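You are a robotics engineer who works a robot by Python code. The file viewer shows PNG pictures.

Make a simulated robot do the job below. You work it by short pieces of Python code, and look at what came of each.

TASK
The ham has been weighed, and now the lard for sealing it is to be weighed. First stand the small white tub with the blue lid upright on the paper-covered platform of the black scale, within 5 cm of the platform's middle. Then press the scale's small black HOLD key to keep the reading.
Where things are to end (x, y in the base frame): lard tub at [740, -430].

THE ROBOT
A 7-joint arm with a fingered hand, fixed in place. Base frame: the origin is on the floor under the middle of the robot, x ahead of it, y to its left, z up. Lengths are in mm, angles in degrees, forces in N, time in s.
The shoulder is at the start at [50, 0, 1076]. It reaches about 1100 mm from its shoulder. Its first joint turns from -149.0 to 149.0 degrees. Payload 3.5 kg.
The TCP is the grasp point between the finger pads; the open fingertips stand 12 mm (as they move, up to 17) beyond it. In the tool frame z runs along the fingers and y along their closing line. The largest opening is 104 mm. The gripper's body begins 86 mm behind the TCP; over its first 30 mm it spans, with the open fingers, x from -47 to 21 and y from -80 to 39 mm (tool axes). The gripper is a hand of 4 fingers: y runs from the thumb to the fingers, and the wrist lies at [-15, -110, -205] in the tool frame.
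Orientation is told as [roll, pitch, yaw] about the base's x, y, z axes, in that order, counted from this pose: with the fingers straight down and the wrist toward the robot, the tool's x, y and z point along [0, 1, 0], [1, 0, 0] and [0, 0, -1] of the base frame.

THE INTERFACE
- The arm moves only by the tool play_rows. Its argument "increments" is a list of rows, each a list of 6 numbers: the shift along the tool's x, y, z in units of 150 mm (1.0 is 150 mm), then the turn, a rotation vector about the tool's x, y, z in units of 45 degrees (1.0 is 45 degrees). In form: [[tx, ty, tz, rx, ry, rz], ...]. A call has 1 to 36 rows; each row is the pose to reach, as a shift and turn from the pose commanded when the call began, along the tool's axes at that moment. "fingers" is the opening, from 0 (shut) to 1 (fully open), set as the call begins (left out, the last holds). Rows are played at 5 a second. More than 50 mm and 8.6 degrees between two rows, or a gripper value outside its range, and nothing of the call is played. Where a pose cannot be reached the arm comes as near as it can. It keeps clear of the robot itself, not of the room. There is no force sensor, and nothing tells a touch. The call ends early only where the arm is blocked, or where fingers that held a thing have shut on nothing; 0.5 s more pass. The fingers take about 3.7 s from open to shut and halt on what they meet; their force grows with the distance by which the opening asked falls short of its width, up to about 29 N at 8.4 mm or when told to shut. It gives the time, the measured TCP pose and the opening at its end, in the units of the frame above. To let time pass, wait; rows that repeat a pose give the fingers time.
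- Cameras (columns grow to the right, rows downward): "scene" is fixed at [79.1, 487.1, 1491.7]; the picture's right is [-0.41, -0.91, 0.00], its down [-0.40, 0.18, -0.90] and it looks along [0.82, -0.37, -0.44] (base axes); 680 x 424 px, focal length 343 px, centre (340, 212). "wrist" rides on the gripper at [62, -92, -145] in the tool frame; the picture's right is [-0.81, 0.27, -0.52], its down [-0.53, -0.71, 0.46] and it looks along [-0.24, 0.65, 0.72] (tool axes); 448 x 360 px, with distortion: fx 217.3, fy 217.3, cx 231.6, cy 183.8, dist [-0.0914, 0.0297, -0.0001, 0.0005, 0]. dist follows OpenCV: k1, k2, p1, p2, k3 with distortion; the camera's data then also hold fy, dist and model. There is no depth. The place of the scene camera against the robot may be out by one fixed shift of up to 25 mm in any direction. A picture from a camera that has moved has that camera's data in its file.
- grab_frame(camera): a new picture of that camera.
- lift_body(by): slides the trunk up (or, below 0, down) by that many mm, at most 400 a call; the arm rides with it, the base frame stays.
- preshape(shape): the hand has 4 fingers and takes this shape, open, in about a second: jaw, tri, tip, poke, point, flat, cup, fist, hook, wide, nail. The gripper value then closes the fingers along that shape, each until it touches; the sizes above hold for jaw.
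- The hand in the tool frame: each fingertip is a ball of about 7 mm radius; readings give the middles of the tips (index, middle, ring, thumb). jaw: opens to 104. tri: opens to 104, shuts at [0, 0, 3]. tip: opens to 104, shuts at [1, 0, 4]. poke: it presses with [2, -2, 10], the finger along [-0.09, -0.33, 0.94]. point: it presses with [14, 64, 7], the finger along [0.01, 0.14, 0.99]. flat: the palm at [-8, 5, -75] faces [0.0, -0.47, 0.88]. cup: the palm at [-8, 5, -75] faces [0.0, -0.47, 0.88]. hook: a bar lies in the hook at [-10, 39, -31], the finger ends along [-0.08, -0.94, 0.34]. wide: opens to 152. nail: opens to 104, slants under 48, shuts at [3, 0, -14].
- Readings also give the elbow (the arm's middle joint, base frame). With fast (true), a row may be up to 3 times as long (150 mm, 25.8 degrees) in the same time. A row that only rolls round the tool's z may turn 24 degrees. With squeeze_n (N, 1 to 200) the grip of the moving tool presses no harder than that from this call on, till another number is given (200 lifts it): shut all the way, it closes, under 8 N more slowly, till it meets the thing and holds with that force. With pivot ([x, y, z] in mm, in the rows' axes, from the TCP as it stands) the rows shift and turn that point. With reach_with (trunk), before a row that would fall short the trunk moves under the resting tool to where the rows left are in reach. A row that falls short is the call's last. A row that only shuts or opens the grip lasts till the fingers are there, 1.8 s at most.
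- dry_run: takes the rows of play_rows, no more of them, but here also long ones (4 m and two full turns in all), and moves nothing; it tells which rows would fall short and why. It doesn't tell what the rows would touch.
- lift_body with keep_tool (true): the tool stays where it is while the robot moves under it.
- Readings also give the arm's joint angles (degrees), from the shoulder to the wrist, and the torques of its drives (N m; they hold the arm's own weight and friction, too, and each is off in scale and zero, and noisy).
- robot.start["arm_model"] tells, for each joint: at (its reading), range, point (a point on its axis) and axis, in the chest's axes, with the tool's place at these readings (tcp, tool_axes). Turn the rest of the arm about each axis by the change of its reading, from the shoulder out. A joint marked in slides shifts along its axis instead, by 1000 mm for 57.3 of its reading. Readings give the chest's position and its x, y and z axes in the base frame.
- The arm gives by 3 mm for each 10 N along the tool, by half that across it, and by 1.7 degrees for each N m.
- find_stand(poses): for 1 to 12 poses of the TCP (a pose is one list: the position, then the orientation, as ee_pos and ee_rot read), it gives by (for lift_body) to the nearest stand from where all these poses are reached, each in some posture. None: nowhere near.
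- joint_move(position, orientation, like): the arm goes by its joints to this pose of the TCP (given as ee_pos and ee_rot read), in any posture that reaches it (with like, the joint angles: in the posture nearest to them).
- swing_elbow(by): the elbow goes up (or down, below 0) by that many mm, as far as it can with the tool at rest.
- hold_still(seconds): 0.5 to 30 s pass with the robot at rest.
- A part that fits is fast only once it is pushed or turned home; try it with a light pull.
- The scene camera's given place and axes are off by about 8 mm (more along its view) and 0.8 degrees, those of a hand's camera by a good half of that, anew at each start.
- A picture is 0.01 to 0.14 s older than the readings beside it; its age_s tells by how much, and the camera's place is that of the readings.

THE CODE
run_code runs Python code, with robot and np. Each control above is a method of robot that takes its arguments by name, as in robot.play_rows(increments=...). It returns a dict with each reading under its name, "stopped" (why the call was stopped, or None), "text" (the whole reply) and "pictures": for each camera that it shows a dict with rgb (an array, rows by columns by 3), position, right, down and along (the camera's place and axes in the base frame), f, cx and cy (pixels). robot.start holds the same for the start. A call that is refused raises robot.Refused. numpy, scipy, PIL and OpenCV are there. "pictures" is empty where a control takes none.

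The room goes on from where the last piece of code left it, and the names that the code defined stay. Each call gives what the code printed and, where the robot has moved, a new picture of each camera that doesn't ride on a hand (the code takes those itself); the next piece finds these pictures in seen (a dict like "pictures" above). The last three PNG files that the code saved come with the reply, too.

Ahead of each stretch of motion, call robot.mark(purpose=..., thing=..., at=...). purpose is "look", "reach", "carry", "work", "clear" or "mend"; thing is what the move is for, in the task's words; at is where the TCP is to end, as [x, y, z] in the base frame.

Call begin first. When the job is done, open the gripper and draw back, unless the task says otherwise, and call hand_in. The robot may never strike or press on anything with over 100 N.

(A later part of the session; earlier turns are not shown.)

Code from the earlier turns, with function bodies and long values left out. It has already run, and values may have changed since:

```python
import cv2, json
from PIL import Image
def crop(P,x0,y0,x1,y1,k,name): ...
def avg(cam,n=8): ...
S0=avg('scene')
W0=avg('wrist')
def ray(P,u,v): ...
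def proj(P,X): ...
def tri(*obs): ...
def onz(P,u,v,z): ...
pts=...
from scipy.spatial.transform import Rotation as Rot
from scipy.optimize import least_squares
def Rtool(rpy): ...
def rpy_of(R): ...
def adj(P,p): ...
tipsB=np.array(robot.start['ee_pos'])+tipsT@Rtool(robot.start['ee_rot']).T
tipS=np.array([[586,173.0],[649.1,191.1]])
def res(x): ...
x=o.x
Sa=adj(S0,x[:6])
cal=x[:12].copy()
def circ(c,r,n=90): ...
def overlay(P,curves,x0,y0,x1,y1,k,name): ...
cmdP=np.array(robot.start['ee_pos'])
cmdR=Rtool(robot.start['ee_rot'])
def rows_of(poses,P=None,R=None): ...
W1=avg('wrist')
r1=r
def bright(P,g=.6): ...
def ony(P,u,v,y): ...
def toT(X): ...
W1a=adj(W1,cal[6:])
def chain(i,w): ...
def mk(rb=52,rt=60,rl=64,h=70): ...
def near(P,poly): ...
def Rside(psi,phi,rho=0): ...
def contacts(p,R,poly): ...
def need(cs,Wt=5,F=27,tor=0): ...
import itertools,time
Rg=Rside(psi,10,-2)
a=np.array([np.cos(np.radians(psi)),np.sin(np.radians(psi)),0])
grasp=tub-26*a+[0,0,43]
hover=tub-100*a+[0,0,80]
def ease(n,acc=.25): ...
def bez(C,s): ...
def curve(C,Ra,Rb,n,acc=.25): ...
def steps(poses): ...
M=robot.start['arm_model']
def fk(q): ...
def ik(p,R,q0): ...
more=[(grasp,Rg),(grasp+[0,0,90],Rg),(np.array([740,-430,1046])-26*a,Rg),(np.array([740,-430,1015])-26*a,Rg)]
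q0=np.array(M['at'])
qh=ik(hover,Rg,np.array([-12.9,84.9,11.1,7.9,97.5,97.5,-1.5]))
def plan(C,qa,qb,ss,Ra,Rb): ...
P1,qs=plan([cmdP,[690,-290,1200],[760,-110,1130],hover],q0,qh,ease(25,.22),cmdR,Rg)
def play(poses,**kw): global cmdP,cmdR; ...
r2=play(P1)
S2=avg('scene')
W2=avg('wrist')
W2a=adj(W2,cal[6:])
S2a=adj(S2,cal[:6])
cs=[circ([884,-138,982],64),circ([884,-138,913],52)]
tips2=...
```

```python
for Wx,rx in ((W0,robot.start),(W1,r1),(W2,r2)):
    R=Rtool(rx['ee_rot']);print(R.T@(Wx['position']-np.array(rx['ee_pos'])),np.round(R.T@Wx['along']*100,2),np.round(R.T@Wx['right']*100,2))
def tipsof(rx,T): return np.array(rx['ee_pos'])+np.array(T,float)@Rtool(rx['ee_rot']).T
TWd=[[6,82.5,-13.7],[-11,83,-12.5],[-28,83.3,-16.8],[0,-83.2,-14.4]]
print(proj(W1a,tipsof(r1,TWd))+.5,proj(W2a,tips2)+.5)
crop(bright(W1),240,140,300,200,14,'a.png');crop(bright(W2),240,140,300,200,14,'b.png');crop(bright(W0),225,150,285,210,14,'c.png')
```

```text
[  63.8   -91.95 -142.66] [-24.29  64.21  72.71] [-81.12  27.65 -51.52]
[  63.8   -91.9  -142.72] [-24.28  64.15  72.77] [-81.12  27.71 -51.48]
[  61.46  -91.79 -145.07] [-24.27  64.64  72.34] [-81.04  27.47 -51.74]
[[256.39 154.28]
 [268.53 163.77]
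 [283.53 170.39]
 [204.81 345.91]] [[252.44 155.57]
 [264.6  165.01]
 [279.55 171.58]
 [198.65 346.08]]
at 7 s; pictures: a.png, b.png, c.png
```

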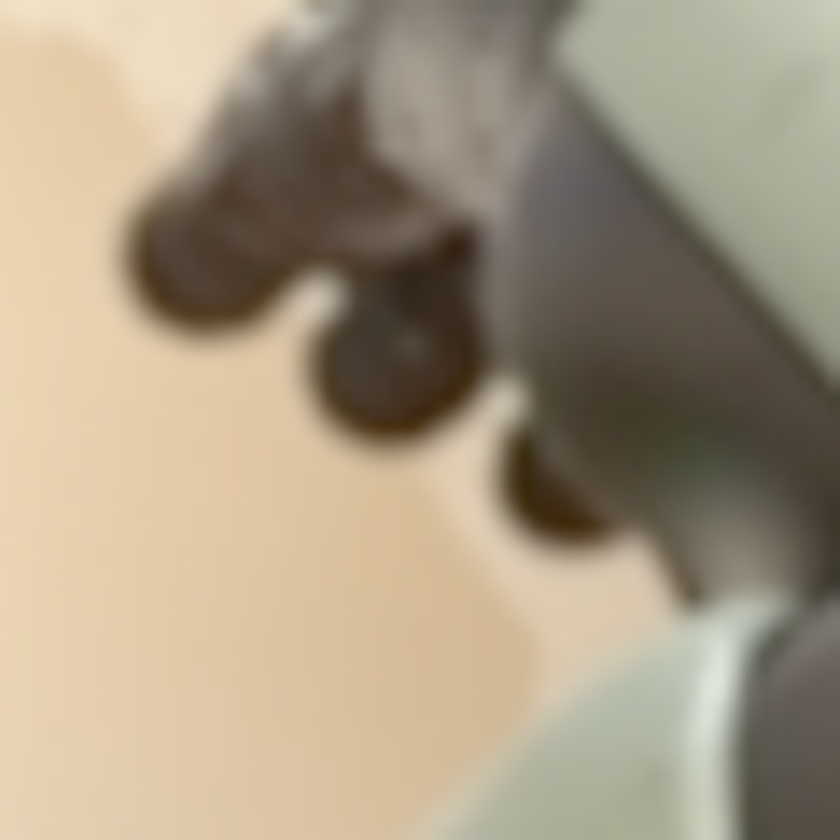

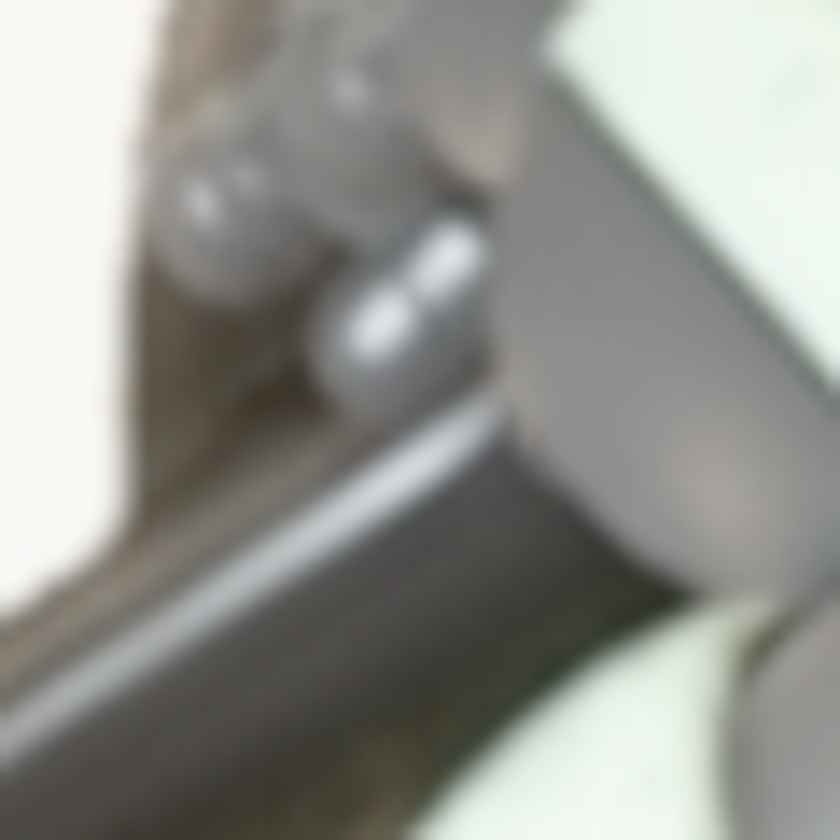

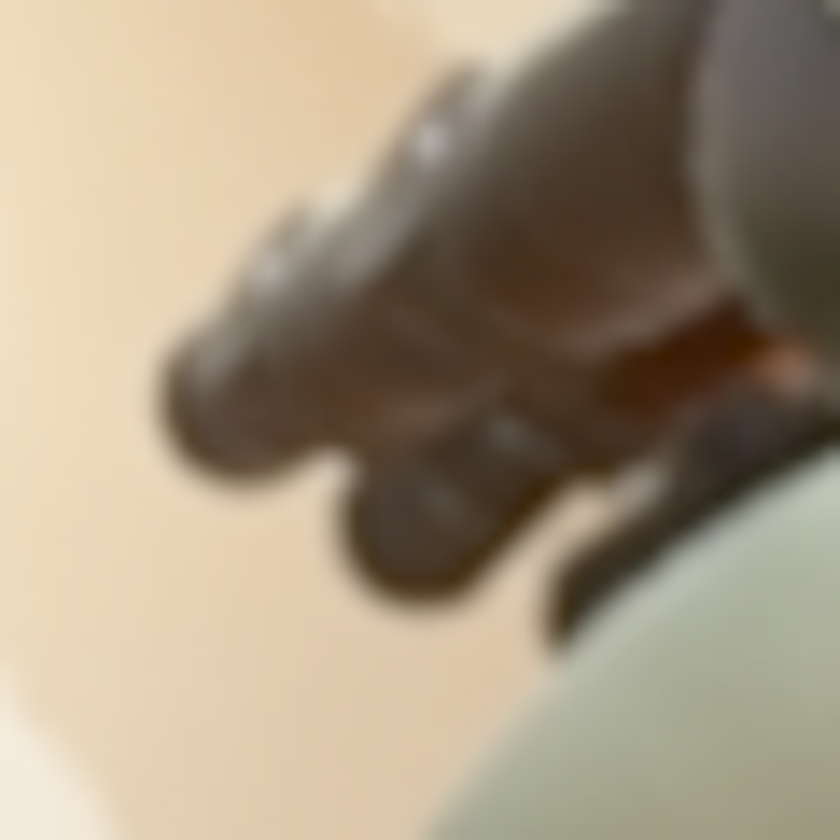

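```python
def orth(C):
    U,_,Vt=np.linalg.svd(C);return U@Vt
Cn=orth(np.array([[-.8105,.274,-.517],[-.532,-.713,.457],[-.2428,.646,.724]]).T);pn=np.array([62,-92,-145.])
def camof(p,C,rgb=None):
    Q=dict(W0);Q['position']=np.array(p);Q['right'],Q['down'],Q['along']=C.T
    if rgb is not None:Q['rgb']=rgb
    return Q
def fuse(Wx,rx):
    R=Rtool(rx['ee_rot']);C=np.stack([Wx['right'],Wx['down'],Wx['along']],1)
    return camof((np.array(rx['ee_pos'])+R@pn+Wx['position'])/2,orth(R@Cn+C),Wx['rgb'])
WT=camof(pn,Cn)
views={'W0':fuse(W0,robot.start),'W2':fuse(W2,r2)}
obs={k:{'S':v[0],'W0':v[1]} for k,v in pts.items() if k not in('lid','drain')}
obs['red']['W2']=(225+55.2,80+16.8);obs['lcd']['W2']=(225+55.3,80+27.2);obs['k1']['W2']=(225+54.8,80+39.8)
obs['paperFL']['W2']=(225+24.5,80+98.0);obs['paperBL']['W2']=(135+97/8,190+452/8)
tipobs=[([6,59,3],(225+243/14,150+400/14)),([-11,59,4],(225+422/14,150+520/14)),([0,-60,2],(206,304.4)),
 ([6.2,81.3,-13.5],(240+205/14,140+255/14)),([-11,82.5,-12.4],(240+390/14,140+362/14)),([-28.2,82.3,-16.5],(240+575/14,140+472/14)),
 ([6,83.3,-14],(240+232/14,140+225/14)),([-11.3,83,-12.6],(240+392/14,140+345/14))]
stips=[(tipsB[0],tipS[0]),(tipsB[2],tipS[1]),(tips2[3],(360+222/14,200+297/14)),(tips2[0],(360+1003/14,200+398/14))]
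lidE={'S':np.array([(163,310),(200,245),(290,207),(400,198),(520,212),(620,245),(700,300),(725,352),(690,405),(600,440),(480,450),(350,435),(240,395)])/14+[380,190],
'W0':np.array([(190,360),(220,265),(300,222),(390,212),(500,238),(620,295),(730,380),(805,480),(826,560),(790,640),(650,692),(500,660),(350,580),(240,475)])/14+[135,55],
'W2':np.array([(630,120),(672,145),(688,210),(660,320),(600,460),(500,630),(400,752),(290,838),(195,884),(140,872),(118,790),(140,670),(195,550),(260,440),(340,330),(440,225),(540,155)])/8+[135,190]}
def circd(P,c,r,uv):
    q=proj(P,circ(c,r,400))+(.5 if 'dist' in P else 0);out=[]
    for p in uv:
        i=np.argmin(np.linalg.norm((q[:-1]+q[1:])/2-p,axis=1));t=q[i+1]-q[i];t/=np.linalg.norm(t);e=p-q[i];out.append(t[0]*e[1]-t[1]*e[0])
    return np.array(out)
def BA(show=True):
    global cams,PT,calS,calW,lid
    vn=list(views);nm=list(obs);nv=len(vn)
    def unpack(x):
        c={'S':adj(S0,x[:6])}
        for i,v in enumerate(vn):c[v]=adj(views[v],x[6:12]+x[16+6*i:22+6*i])
        return c,dict(zip(nm,x[16+6*nv:].reshape(-1,3)))
    def parts(x):
        c,X=unpack(x);r={'prior':np.r_[x[:3]/14,x[3:6]/.6,x[6:9]/3.5,x[9:12]/.4],'views':x[16:16+6*nv]/np.tile([1,1,1,.15,.15,.15],nv)}
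        for k in nm:r[k]=np.concatenate([(proj(c[v],X[k])[0]+(.5 if v!='S' else 0)-uv)/.6 for v,uv in obs[k].items()])
        wt=adj(WT,x[6:12]);r['wt']=np.concatenate([(proj(wt,np.array(T,float))[0]+.5-uv)/(1. if T[1]>0 else 2.5) for T,uv in tipobs])
        r['st']=np.concatenate([(proj(c['S'],T)[0]-uv)/.9 for T,uv in stips])
        for v in lidE:r['lid'+v]=circd(c[v],x[12:15],x[15],lidE[v])/.8
        z=np.array([X[k][2] for k in('red','k3','k2','k1')]);r['lev']=(z-z.mean())/.5
        return r
    c0=dict(views,S=Sa)
    x0=np.concatenate([cal,[884,-138,982,63],np.zeros(6*nv)]+[tri(*[(c0[v],*uv) for v,uv in obs[k].items()])[0] for k in nm])
    o=least_squares(lambda x:np.concatenate(list(parts(x).values())),x0,loss='soft_l1',diff_step=None,x_scale=1.,max_nfev=40);x=o.x
    sd=np.sqrt(np.diag(np.linalg.inv(o.jac.T@o.jac)))
    cams,PT=unpack(x);calS,calW,lid=x[:6],x[6:12],x[12:16]
    print('cal',x[:12],'cost',o.cost);print('lid',lid,sd[12:16]);rr=parts(x)
    for i,k in enumerate(nm):print(k,PT[k],sd[16+6*nv+3*i:19+6*nv+3*i],rr[k])
    for k in rr:
        if k not in nm:print(k,rr[k])
BA()
c=lid[:3]
cs=[circ(c,lid[3]),circ(c-[0,0,9],lid[3]),circ(c-[0,0,70],51)]
overlay(cams['W2'],cs,135,190,275,330,8,'a.png');overlay(dict(cams['S'],rgb=bright(S0)),cs,380,190,450,250,14,'b.png');overlay(dict(cams['W0'],rgb=bright(W0)),cs,135,55,205,125,14,'c.png')
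```

```text
cal [ 8.79  6.43  1.98 -0.54  0.19  0.31  1.38 -4.72 -5.74  0.09 -0.24  0.02] cost 12.91579874310323
lid [ 880.   -136.54  986.22   62.8 ] [1.63 2.12 1.56 0.55]
red [ 549.38 -379.28  959.85] [1.5  2.06 1.72] [-0.34 -0.09  0.04  0.18 -0.23 -0.43]
k3 [ 566.22 -356.28  959.91] [1.63 2.1  1.73] [ 0.24  0.11  0.02 -0.24]
k2 [ 622.85 -280.46  959.94] [1.71 2.   1.73] [-0.22 -0.12 -0.03  0.24]
k1 [ 637.81 -261.16  959.99] [1.4  1.91 1.65] [-0.07 -0.27  0.29  0.06  0.59  0.2 ]
lcd [ 594.63 -319.77  959.1 ] [1.45 1.97 1.88] [ 0.15 -0.17 -0.39  0.12 -0.25  0.16]
paperFL [ 763.   -173.06  966.9 ] [1.35 2.18 1.63] [-0.02 -0.1  -0.81  0.6  -0.45  0.04]
paperBL [1005.03 -359.5   966.95] [3.04 3.41 2.53] [ 0.21  0.2  -0.24  0.22 -0.36  0.01]
paperFR [ 492.51 -524.57  966.73] [2.29 4.1  4.2 ] [ 0.28  0.15  0.01 -0.28]
soaptop [1084.84  -75.6  1082.03] [4.75 2.76 2.81] [-0.05 -0.32 -0.16  0.2 ]
counterFR [ 507.34 -760.11  906.68] [ 3.97 10.51  8.05] [-0.21 -0.06  0.03  0.22]
prior [ 0.63  0.46  0.14 -0.91  0.32  0.52  0.39 -1.35 -1.64  0.23 -0.61  0.06]
views [ 0.15  0.06  0.08 -0.27  0.28  0.29  0.08  0.03 -0.33  0.16 -0.43 -0.22]
wt [-0.68  0.79 -1.05  1.34  0.35 -0.92  0.78 -1.34 -0.19 -0.08  1.25 -0.94 -0.32 -0.55  0.08  0.89]
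st [ 0.98  0.11 -0.31  0.02 -0.3   0.13 -0.54 -0.24]
lidS [ 0.39  0.39  0.61  0.51  0.35  0.11 -0.08  0.21  0.14  0.05  0.03  0.16  0.2 ]
lidW0 [ 0.64  0.28 -0.03  0.24 -0.11 -0.28 -0.24 -0.01  0.16 -0.12  0.55  0.35  0.35  0.56]
lidW2 [-0.32 -0.14  0.35 -0.6  -0.61  0.2   0.44 -0.73 -0.36  0.01 -0.1   0.52  0.1  -0.01 -0.01 -0.38 -1.32]
lev [-0.14 -0.02  0.03  0.13]
at 7 s; pictures: a.png, b.png, c.png
```

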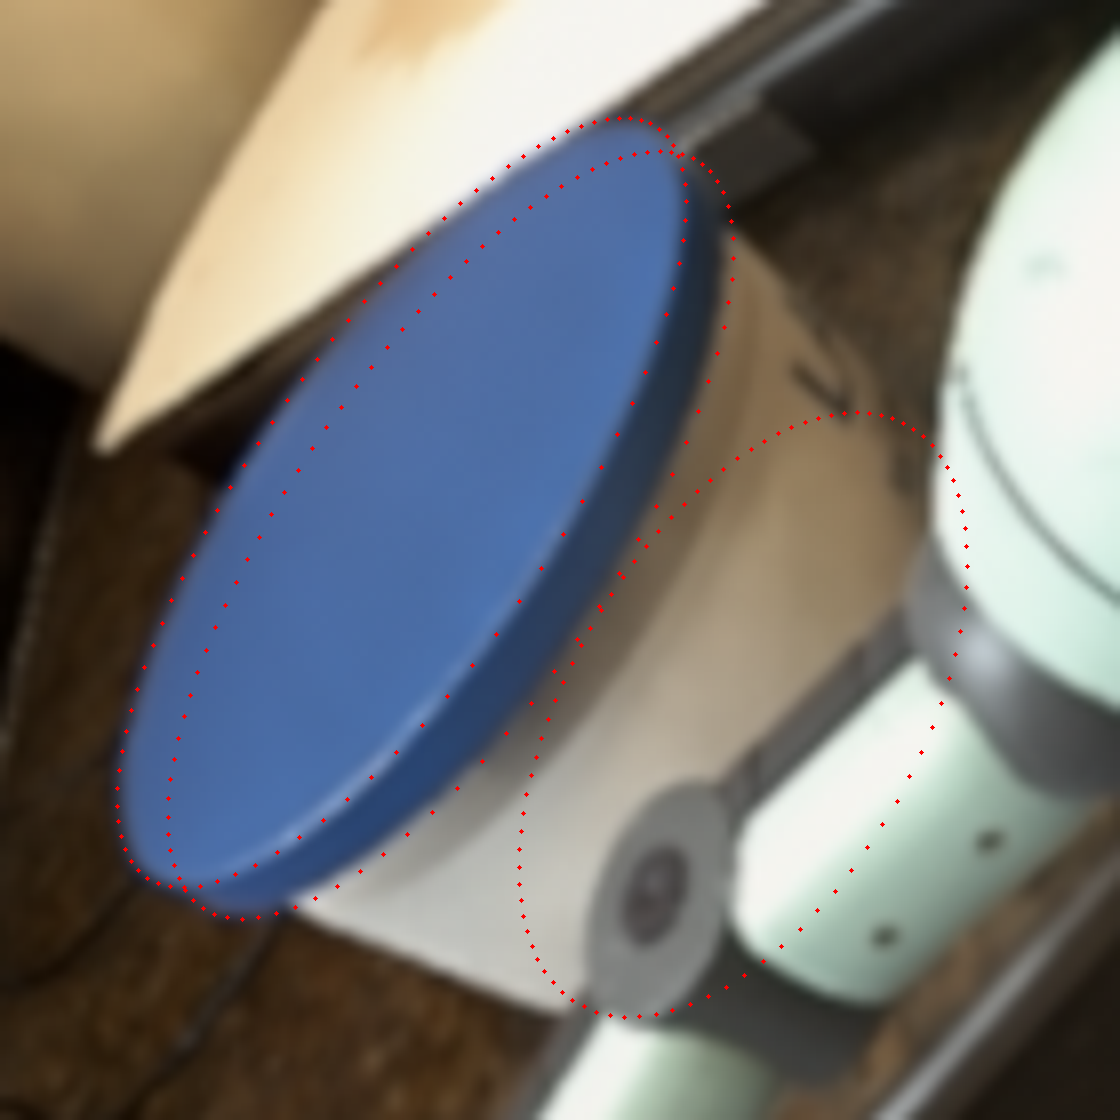

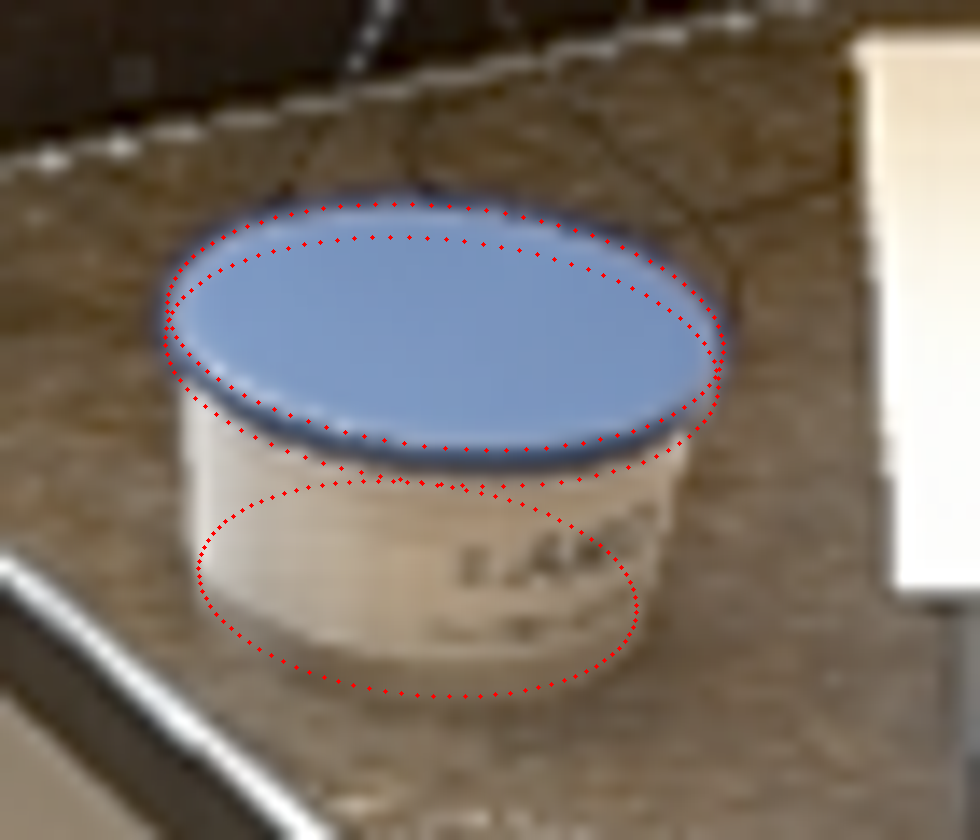

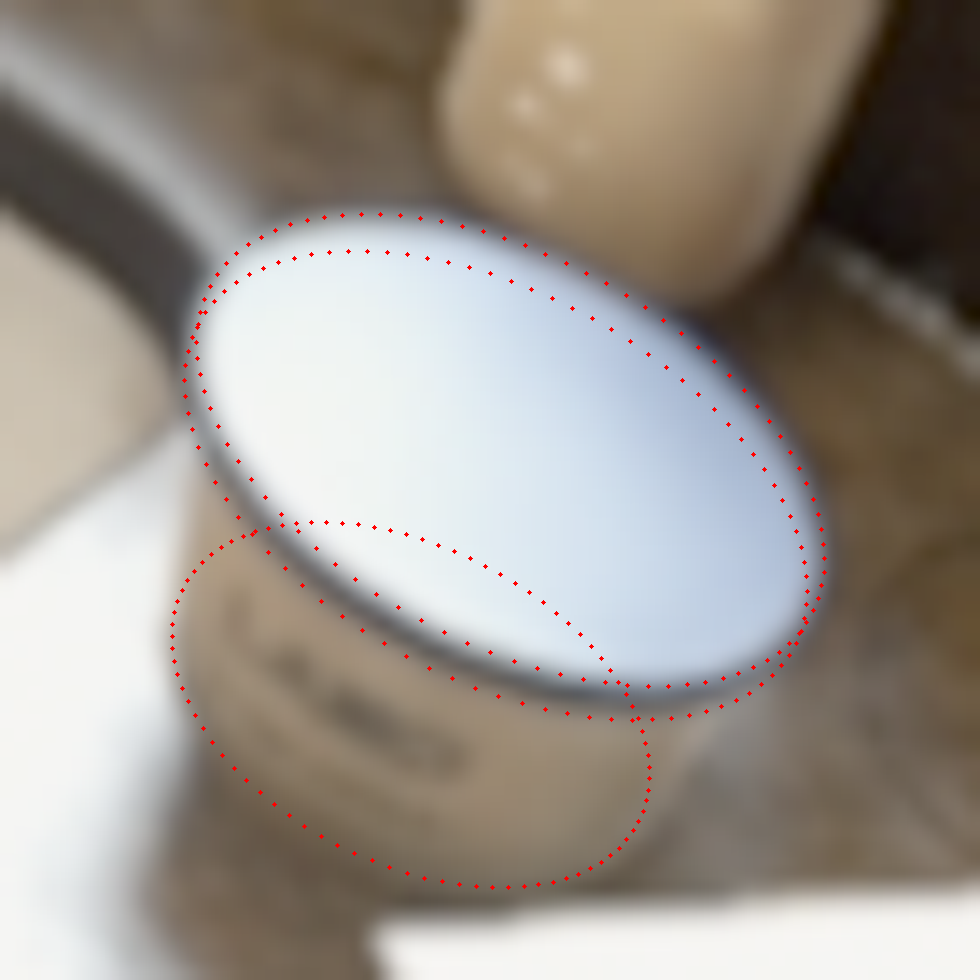

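```python
tub=np.array([880,-136.5,915.])
grasp=tub-24*a+[0,0,42]
robot.mark(purpose='reach',thing='lard tub',at=[round(float(v)) for v in grasp])
P2=curve([cmdP,grasp-35*a+[0,0,4],grasp],cmdR,Rg,7,.4);print(steps(P2))
r3=play(P2)
S3=avg('scene',4);W3=avg('wrist',4)
def wcam(Wx,rx): return adj(fuse(Wx,rx),calW)
cs=[circ(lid[:3],lid[3]),circ(lid[:3]-[0,0,71],52)]
overlay(dict(wcam(W3,r3),rgb=bright(W3,.8)),cs,100,100,340,360,4,'b.png');crop(bright(S3,.8),340,170,480,280,8,'a.png')
```

```text
(np.float64(17.062036460405455), np.float64(9.12504350874236e-09))
time_s: 8.9
ee_pos: [864.8, -119.5, 955.1]
ee_rot: [80.1, -2.0, -137.6]
grip_width: 151.2
shape: wide
fingertips: [[6.0, 83.6, -13.7], [-11.8, 82.6, -12.5], [-28.5, 84.2, -17.0], [0.1, -83.2, -14.4]]
joint angles: [-8.0, 82.3, 12.0, 9.3, 97.1, 92.3, 0.5]
joint torques: [0.4, 19.94, -5.5, -3.27, -1.14, -0.1, 0.02]
elbow: [707.6, 92.2, 984.7]
joints allow a turn about the tool's z of: [170.0, -160.0]
trunk travel left (down, up): [-561.0, 149.0]
chest position: [0.2, 1.0, 1075.6]
chest axes: [[1.0, 0.0, 0.0001], [0.0, 1.0, -0.0005], [-0.0001, 0.0005, 1.0]]
at 9 s; pictures: scene, b.png, a.png
```

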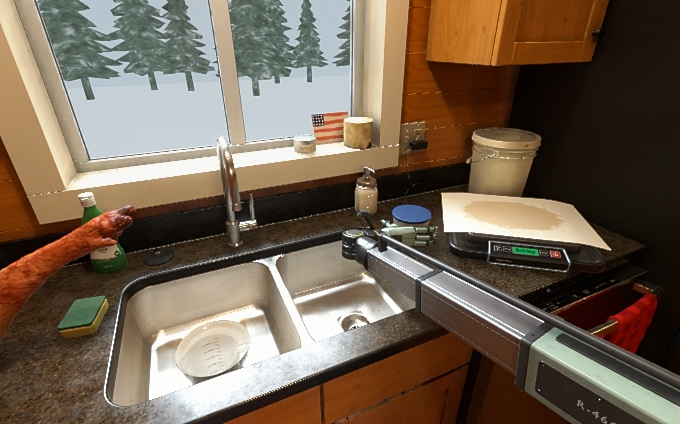

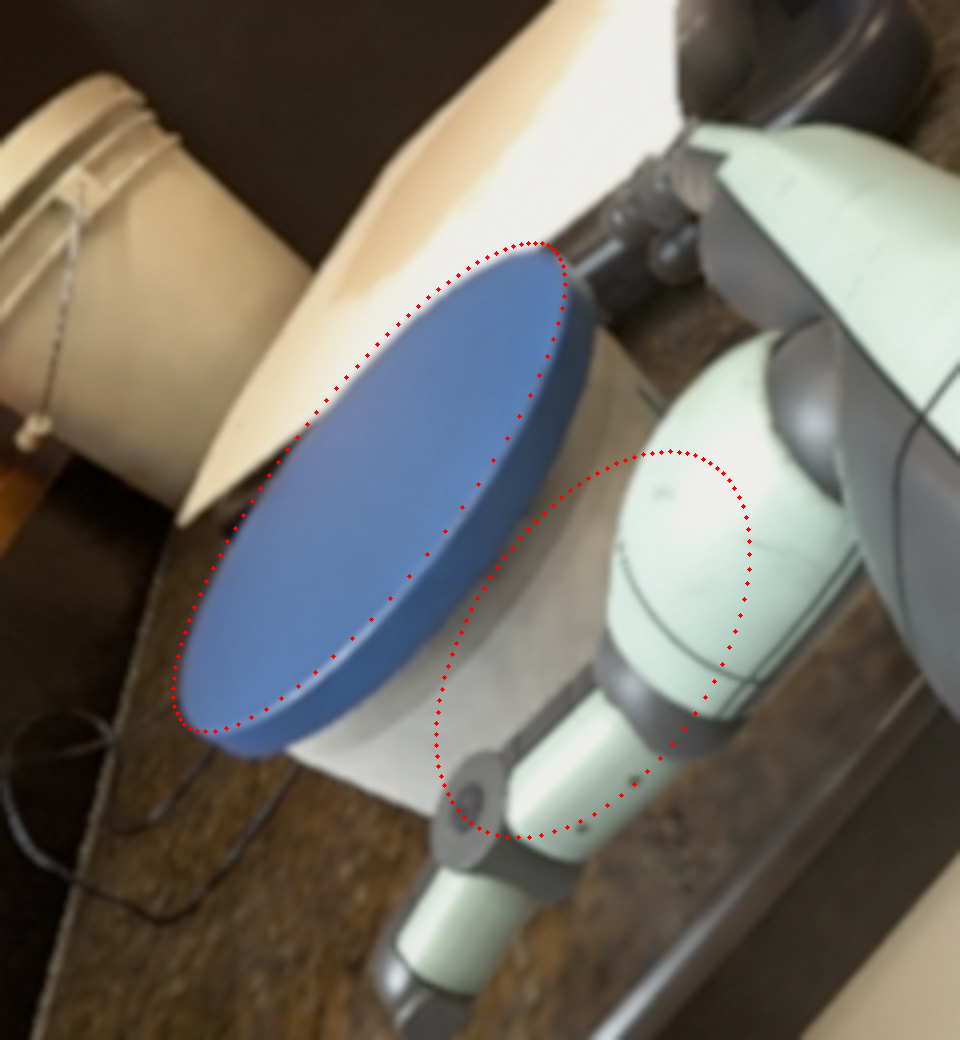

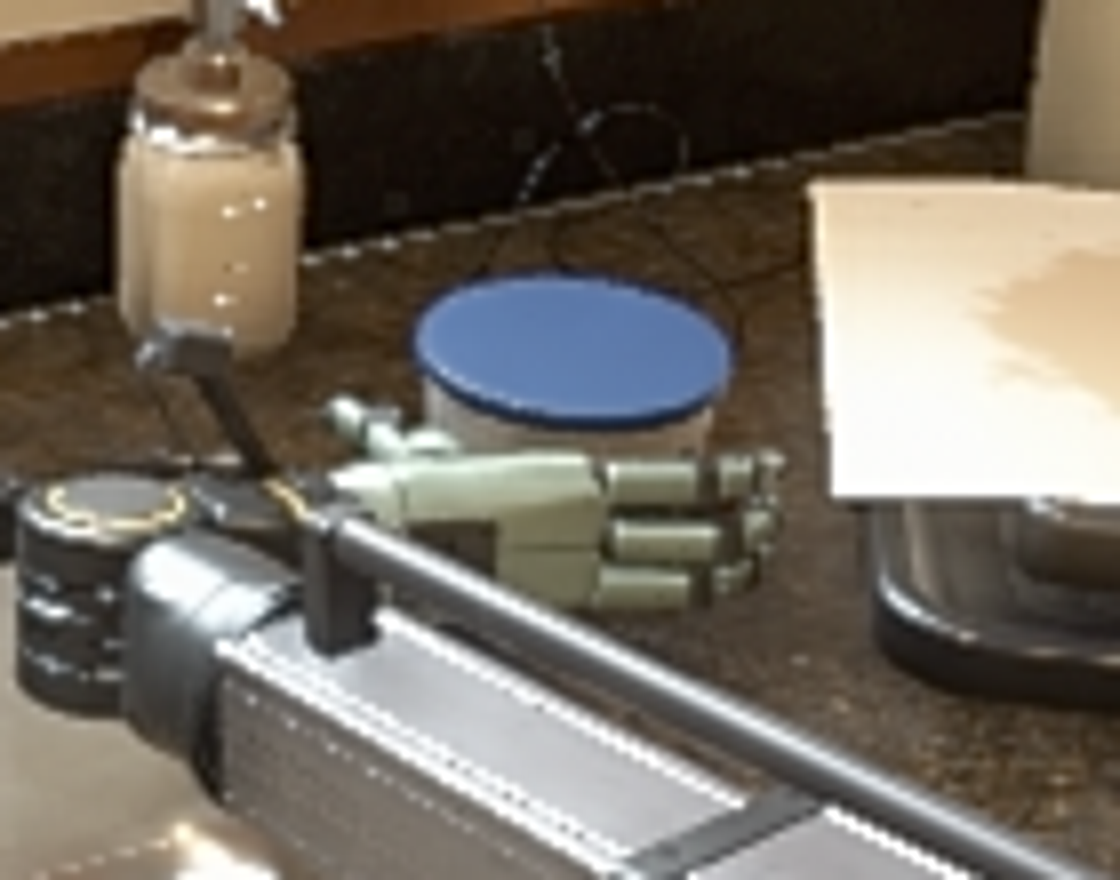

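```python
r4=play([(cmdP,cmdR)]*2,fingers=0.0)
S4=avg('scene',4);W4=avg('wrist',4)
overlay(dict(wcam(W4,r4),rgb=bright(W4,.8)),cs,100,100,340,360,4,'a.png')
def ortho(P,z,x0,x1,y0,y1,s=1.):
    xs=np.arange(x1,x0,-s);ys=np.arange(y1,y0,-s);Y,X=np.meshgrid(ys,xs)
    uv=proj(P,np.stack([X.ravel(),Y.ravel(),np.full(X.size,z)],1).astype(float))-(0 if 'dist' in P else .5)
    uv=uv.reshape(*X.shape,2).astype(np.float32);return cv2.remap(P['rgb'],uv[...,0],uv[...,1],cv2.INTER_CUBIC)
W1c=dict(cams['W0'],rgb=W1['rgb'])
ims=[np.hstack([ortho(P,z,560,940,-620,-240,1.) for P in (cams['S'],W1c,cams['W2'],wcam(W3,r3))]) for z in (978,984,990)]
Image.fromarray(np.vstack(ims)).save('b.png')
crop(bright(S4,.8),340,170,480,280,8,'c.png')
```

```text
time_s: 12.0
ee_pos: [862.4, -119.1, 955.5]
ee_rot: [80.1, -1.9, -137.7]
grip_width: 92.3
shape: wide
fingertips: [[6.0, 49.5, 6.3], [-10.3, 45.0, 4.2], [-27.2, 45.0, -0.2], [-0.8, -53.3, 4.2]]
joint angles: [-8.0, 82.3, 12.0, 9.3, 97.2, 92.3, 0.6]
joint torques: [-0.6, 21.51, -3.54, -1.31, -1.27, -0.21, -0.01]
elbow: [708.3, 90.9, 984.8]
joints allow a turn about the tool's z of: [170.0, -160.0]
trunk travel left (down, up): [-561.0, 149.0]
chest position: [0.1, 1.0, 1075.6]
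chest axes: [[1.0, 0.0, 0.0002], [0.0, 1.0, -0.0005], [-0.0002, 0.0005, 1.0]]
at 12 s; pictures: scene, a.png, b.png, c.png
```

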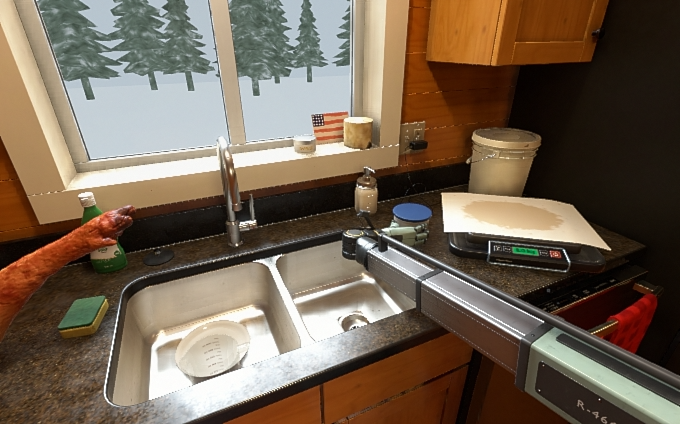

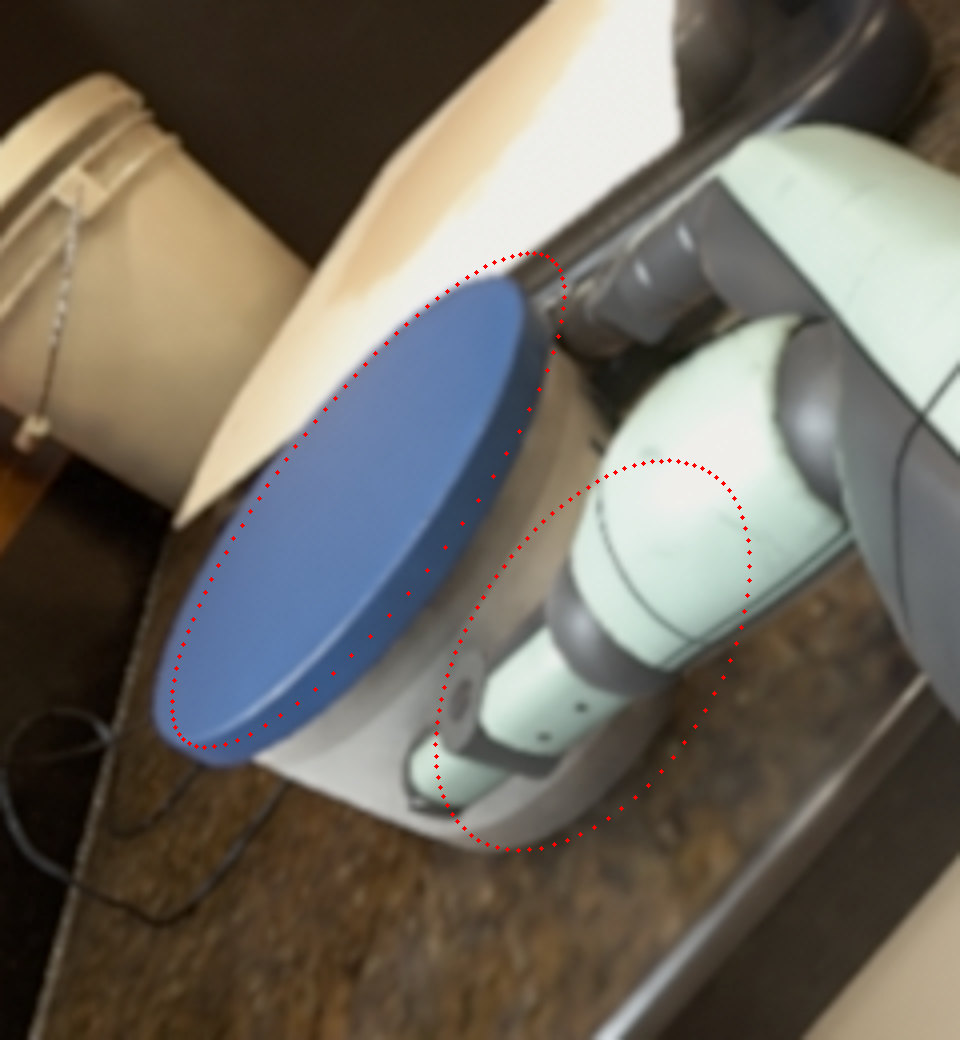

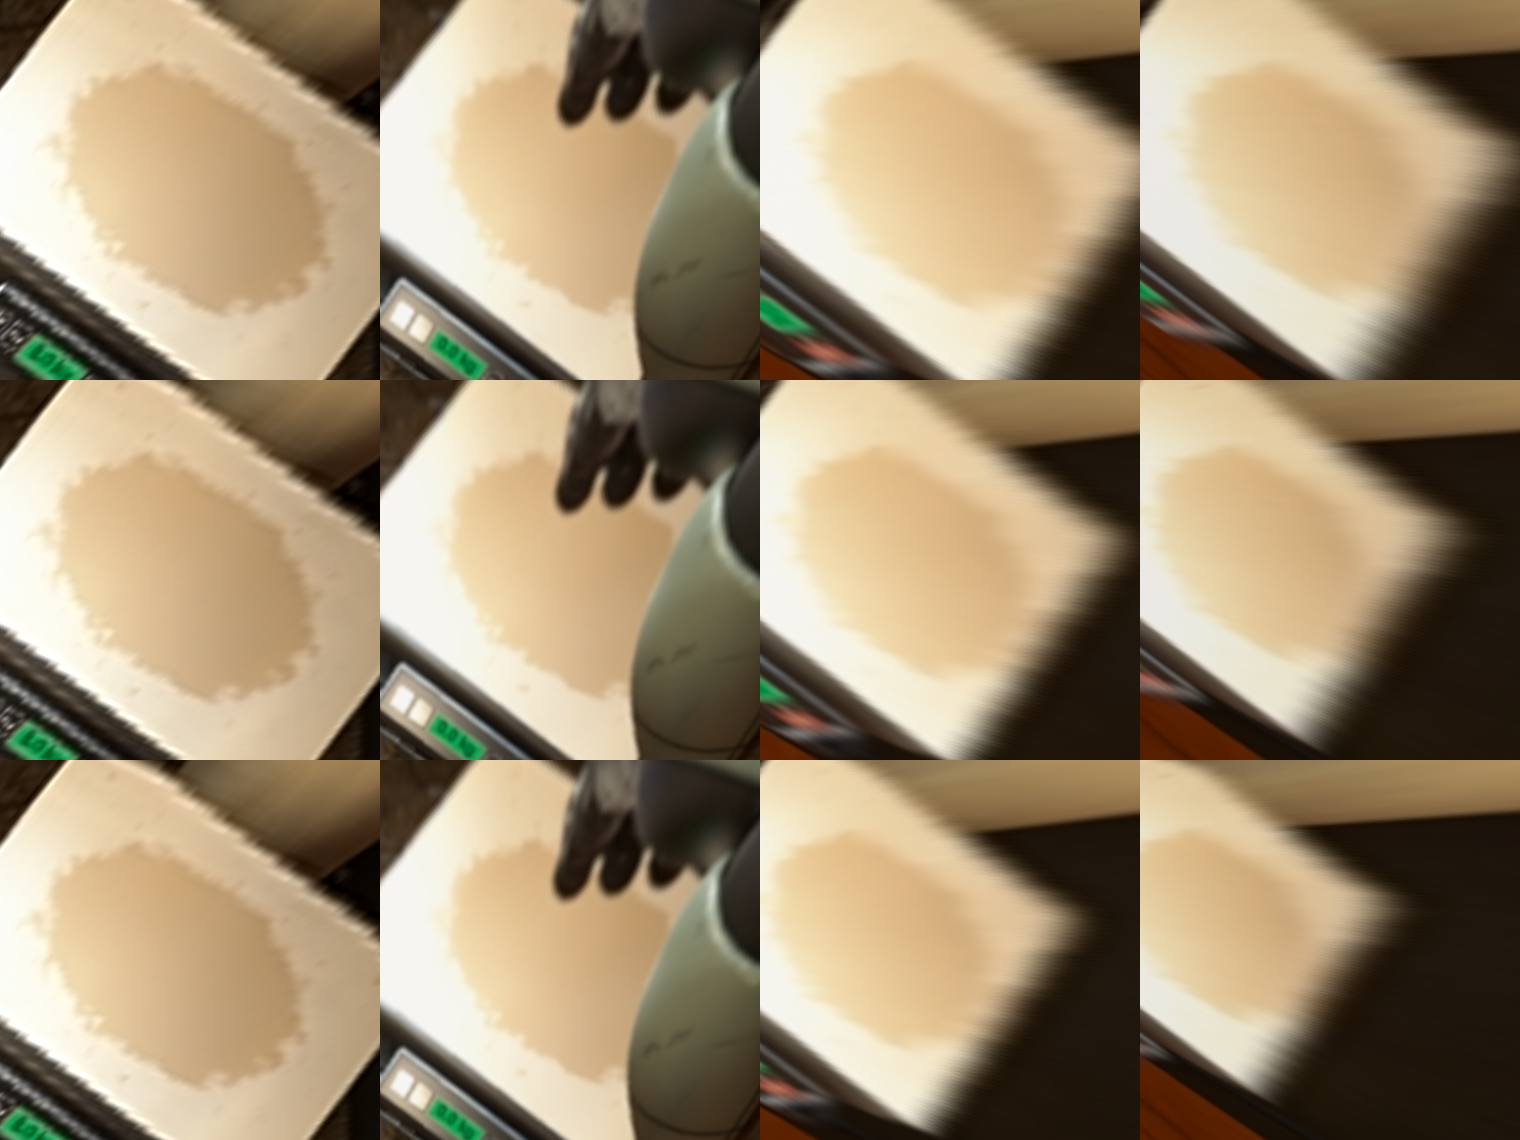

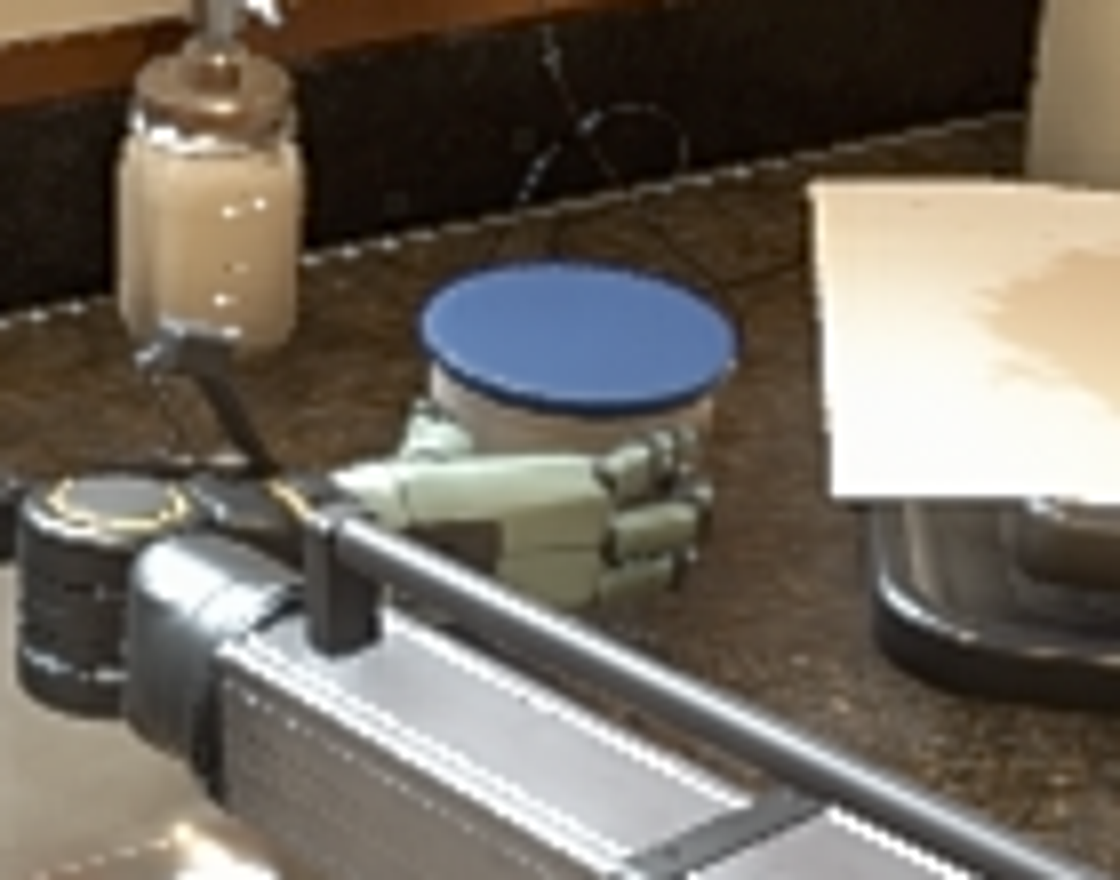

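```python
def bluemask(P,roi=None):
    im=P['rgb'].astype(float);m=((im[...,2]-im[...,0])>22)&(im[...,2]>im[...,1]+8)
    if roi is not None:
        k=np.zeros_like(m);k[roi[1]:roi[3],roi[0]:roi[2]]=1;m&=k
    n,l,st,ce=cv2.connectedComponentsWithStats(m.astype(np.uint8));i=1+np.argmax(st[1:,4]);return l==i,ce[i]+.5
for Sx in (S0,S4):
    m,c=bluemask(Sx,(380,150,620,260));print(c,onz(cams['S'],*c,985))
robot.mark(purpose='carry',thing='lard tub',at=[717,-404,1018])
r5=play(curve([cmdP,cmdP+[0,0,14]],cmdR,cmdR,4,.4))
S5=avg('scene',2);W5=avg('wrist',2)
m,c=bluemask(S5,(380,150,620,260));print(c,onz(cams['S'],*c,985+14))
Image.fromarray(np.hstack([bright(W4,.8)[130:340,110:320],bright(W5,.8)[130:340,110:320]])).resize((1680,840),Image.BICUBIC).save('a.png')
crop(bright(S5,.8),340,170,480,280,8,'c.png')
```

```text
[411.49 213.64] [ 877.7 -134.6  985. ]
[412.15 211.99] [ 886.6 -143.4  985. ]
time_s: 13.4
ee_pos: [864.8, -118.7, 969.5]
ee_rot: [80.0, -2.0, -137.7]
grip_width: 92.3
shape: wide
fingertips: [[5.0, 47.7, 6.1], [-10.3, 45.0, 4.2], [-27.2, 45.0, -0.2], [-0.8, -53.3, 4.2]]
joint angles: [-8.0, 83.4, 11.9, 9.3, 97.1, 92.4, -0.7]
joint torques: [0.51, 23.5, -5.39, -3.46, -1.96, 0.08, 0.13]
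elbow: [710.8, 91.9, 997.8]
joints allow a turn about the tool's z of: [170.0, -160.0]
trunk travel left (down, up): [-561.0, 149.0]
chest position: [0.6, 0.9, 1075.6]
chest axes: [[1.0, 0.0, -0.0003], [0.0, 1.0, -0.0005], [0.0003, 0.0005, 1.0]]
[411.82 209.21] [ 880.9 -136.7  999. ]
at 13 s; pictures: scene, a.png, c.png
```

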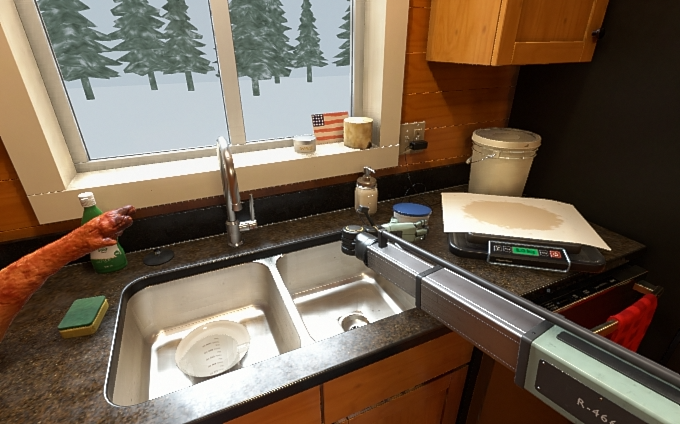

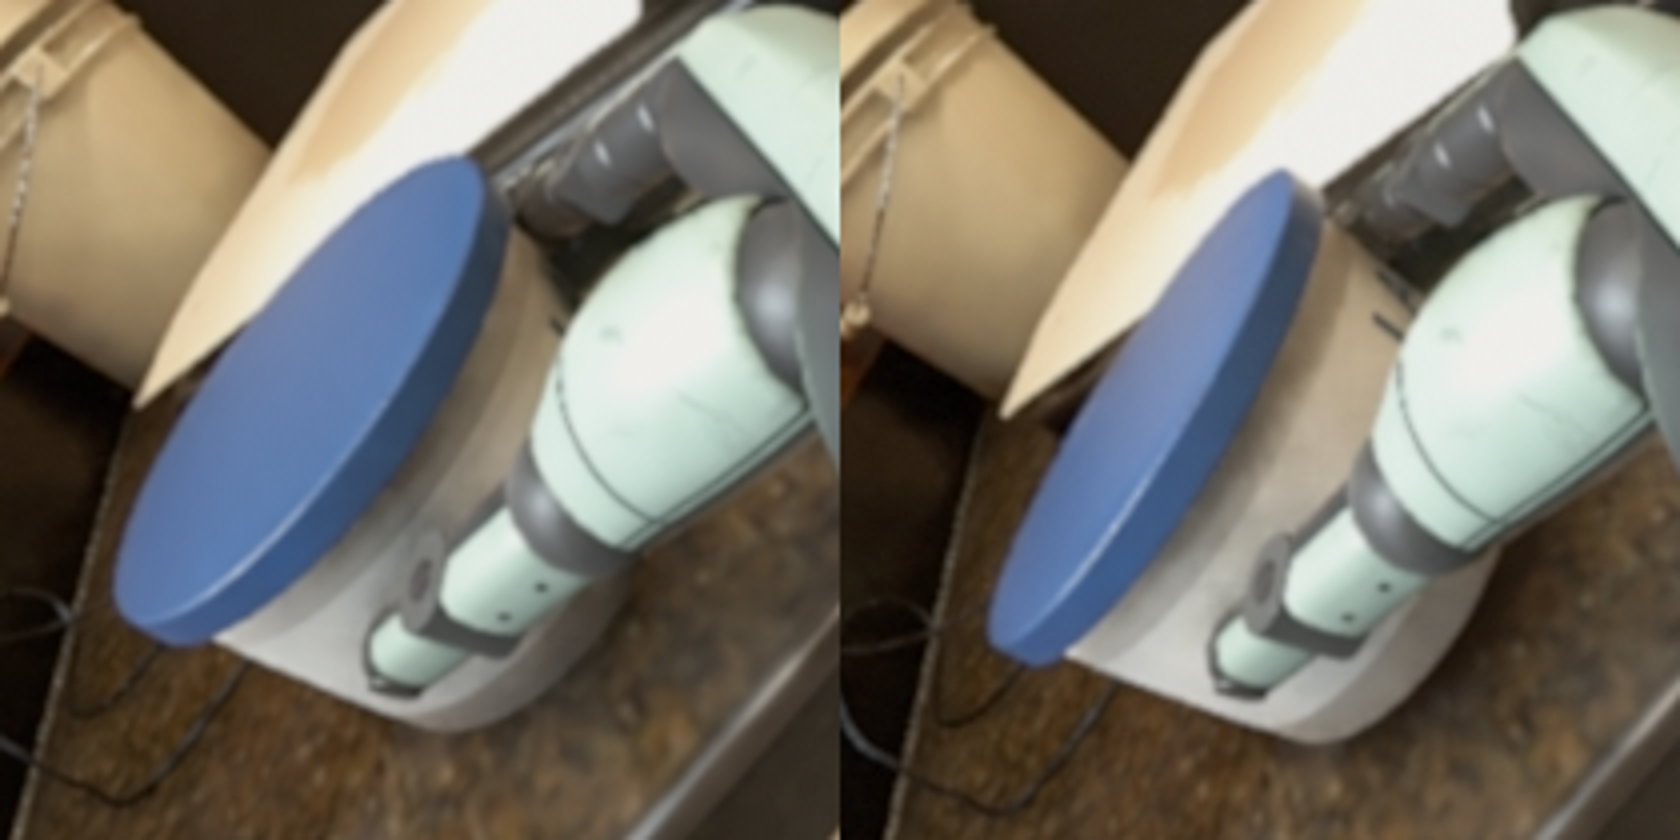

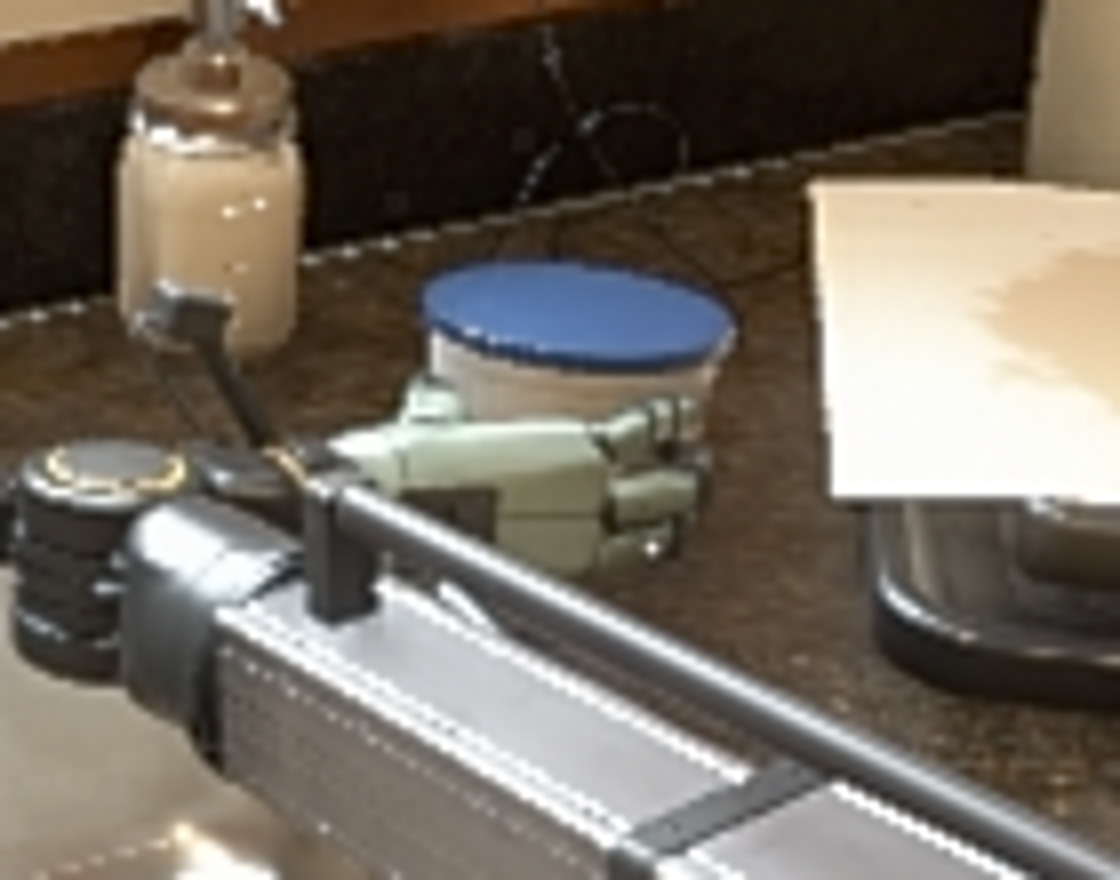

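```python
S5=avg('scene',6);W5b=avg('wrist',6)
def silh(P,roi=None):
    im=P['rgb'].astype(np.float32);k=4
    big=cv2.resize(im,None,fx=k,fy=k,interpolation=cv2.INTER_CUBIC)
    m=((big[...,2]-big[...,0])>12)
    if roi is not None:
        z=np.zeros_like(m);z[roi[1]*k:roi[3]*k,roi[0]*k:roi[2]*k]=1;m&=z
    cs_,_=cv2.findContours(m.astype(np.uint8),cv2.RETR_EXTERNAL,cv2.CHAIN_APPROX_NONE);c=max(cs_,key=cv2.contourArea)[:,0]
    return (c[::max(1,len(c)//50)]+.5)/k
def tubcurves(c,tilt,rl=62.3):
    R=Rot.from_rotvec(np.radians([tilt[0],tilt[1],0])).as_matrix()
    return [c+circ([0,0,z],r,120)@R.T for z,r in((0,rl),(-8,rl),(-71,52.5))]
def fit_tub(vs,c0,rl=62.3):
    E=[silh(P,roi) for P,roi in vs]
    def f(x):
        cu=np.vstack(tubcurves(x[:3],x[3:5],rl)[:2]);out=[]
        for (P,_),e in zip(vs,E):
            q=proj(P,cu)+(.5 if 'dist' in P else 0);h=q[cv2.convexHull(q.astype(np.float32),returnPoints=False)[:,0]]
            t=np.roll(h,-1,0)-h;t/=np.linalg.norm(t,axis=1)[:,None]+1e-12;n=np.c_[t[:,1],-t[:,0]]
            if ((h-h.mean(0))*n).sum()<0:n=-n
            d=((e[:,None]-h[None])*n[None]).sum(2).max(1);out.append(d-.7*np.median(d))
        return np.concatenate(out)
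    o=least_squares(f,np.r_[c0,.5,.5],loss='soft_l1',f_scale=.5,diff_step=None);return o.x,np.std(o.fun)
roiS=(380,150,620,260);roiW=(90,100,270,340)
for n,Sx,Wx,rx in((3,S3,W3,r3),(4,S4,W4,r4),(5,S5,W5,r5),(5,S5,W5b,r5)):
    xx,e=fit_tub([(dict(cams['S'],rgb=Sx['rgb']),roiS),(wcam(Wx,rx),roiW)],[885,-140,988]);cu=tubcurves(xx[:3],xx[3:])
    print(n,xx,e,'lowest',cu[2][:,2].min())
overlay(dict(wcam(W5b,r5),rgb=bright(W5b,.7)),cu+[tipsof(r5,r5['fingertips'])],120,130,320,340,5,'a.png')
overlay(dict(cams['S'],rgb=bright(S5,.7)),cu+[tipsof(r5,r5['fingertips'])],370,195,450,255,14,'b.png')
```

```text
3 [ 881.49 -136.85  984.84   -1.09    0.53] 0.7504329635104736 lowest 912.7486385901713
4 [ 888.74 -142.25  988.36   -2.69    0.71] 0.8077166274325994 lowest 914.8981029498143
5 [ 897.38 -148.15  993.62    4.35    6.78] 0.7092514638731505 lowest 915.9671955775301
5 [ 898.6  -151.34  991.83    4.8     6.57] 0.7490644649833212 lowest 914.1093509366316
at 13 s; pictures: a.png, b.png
```

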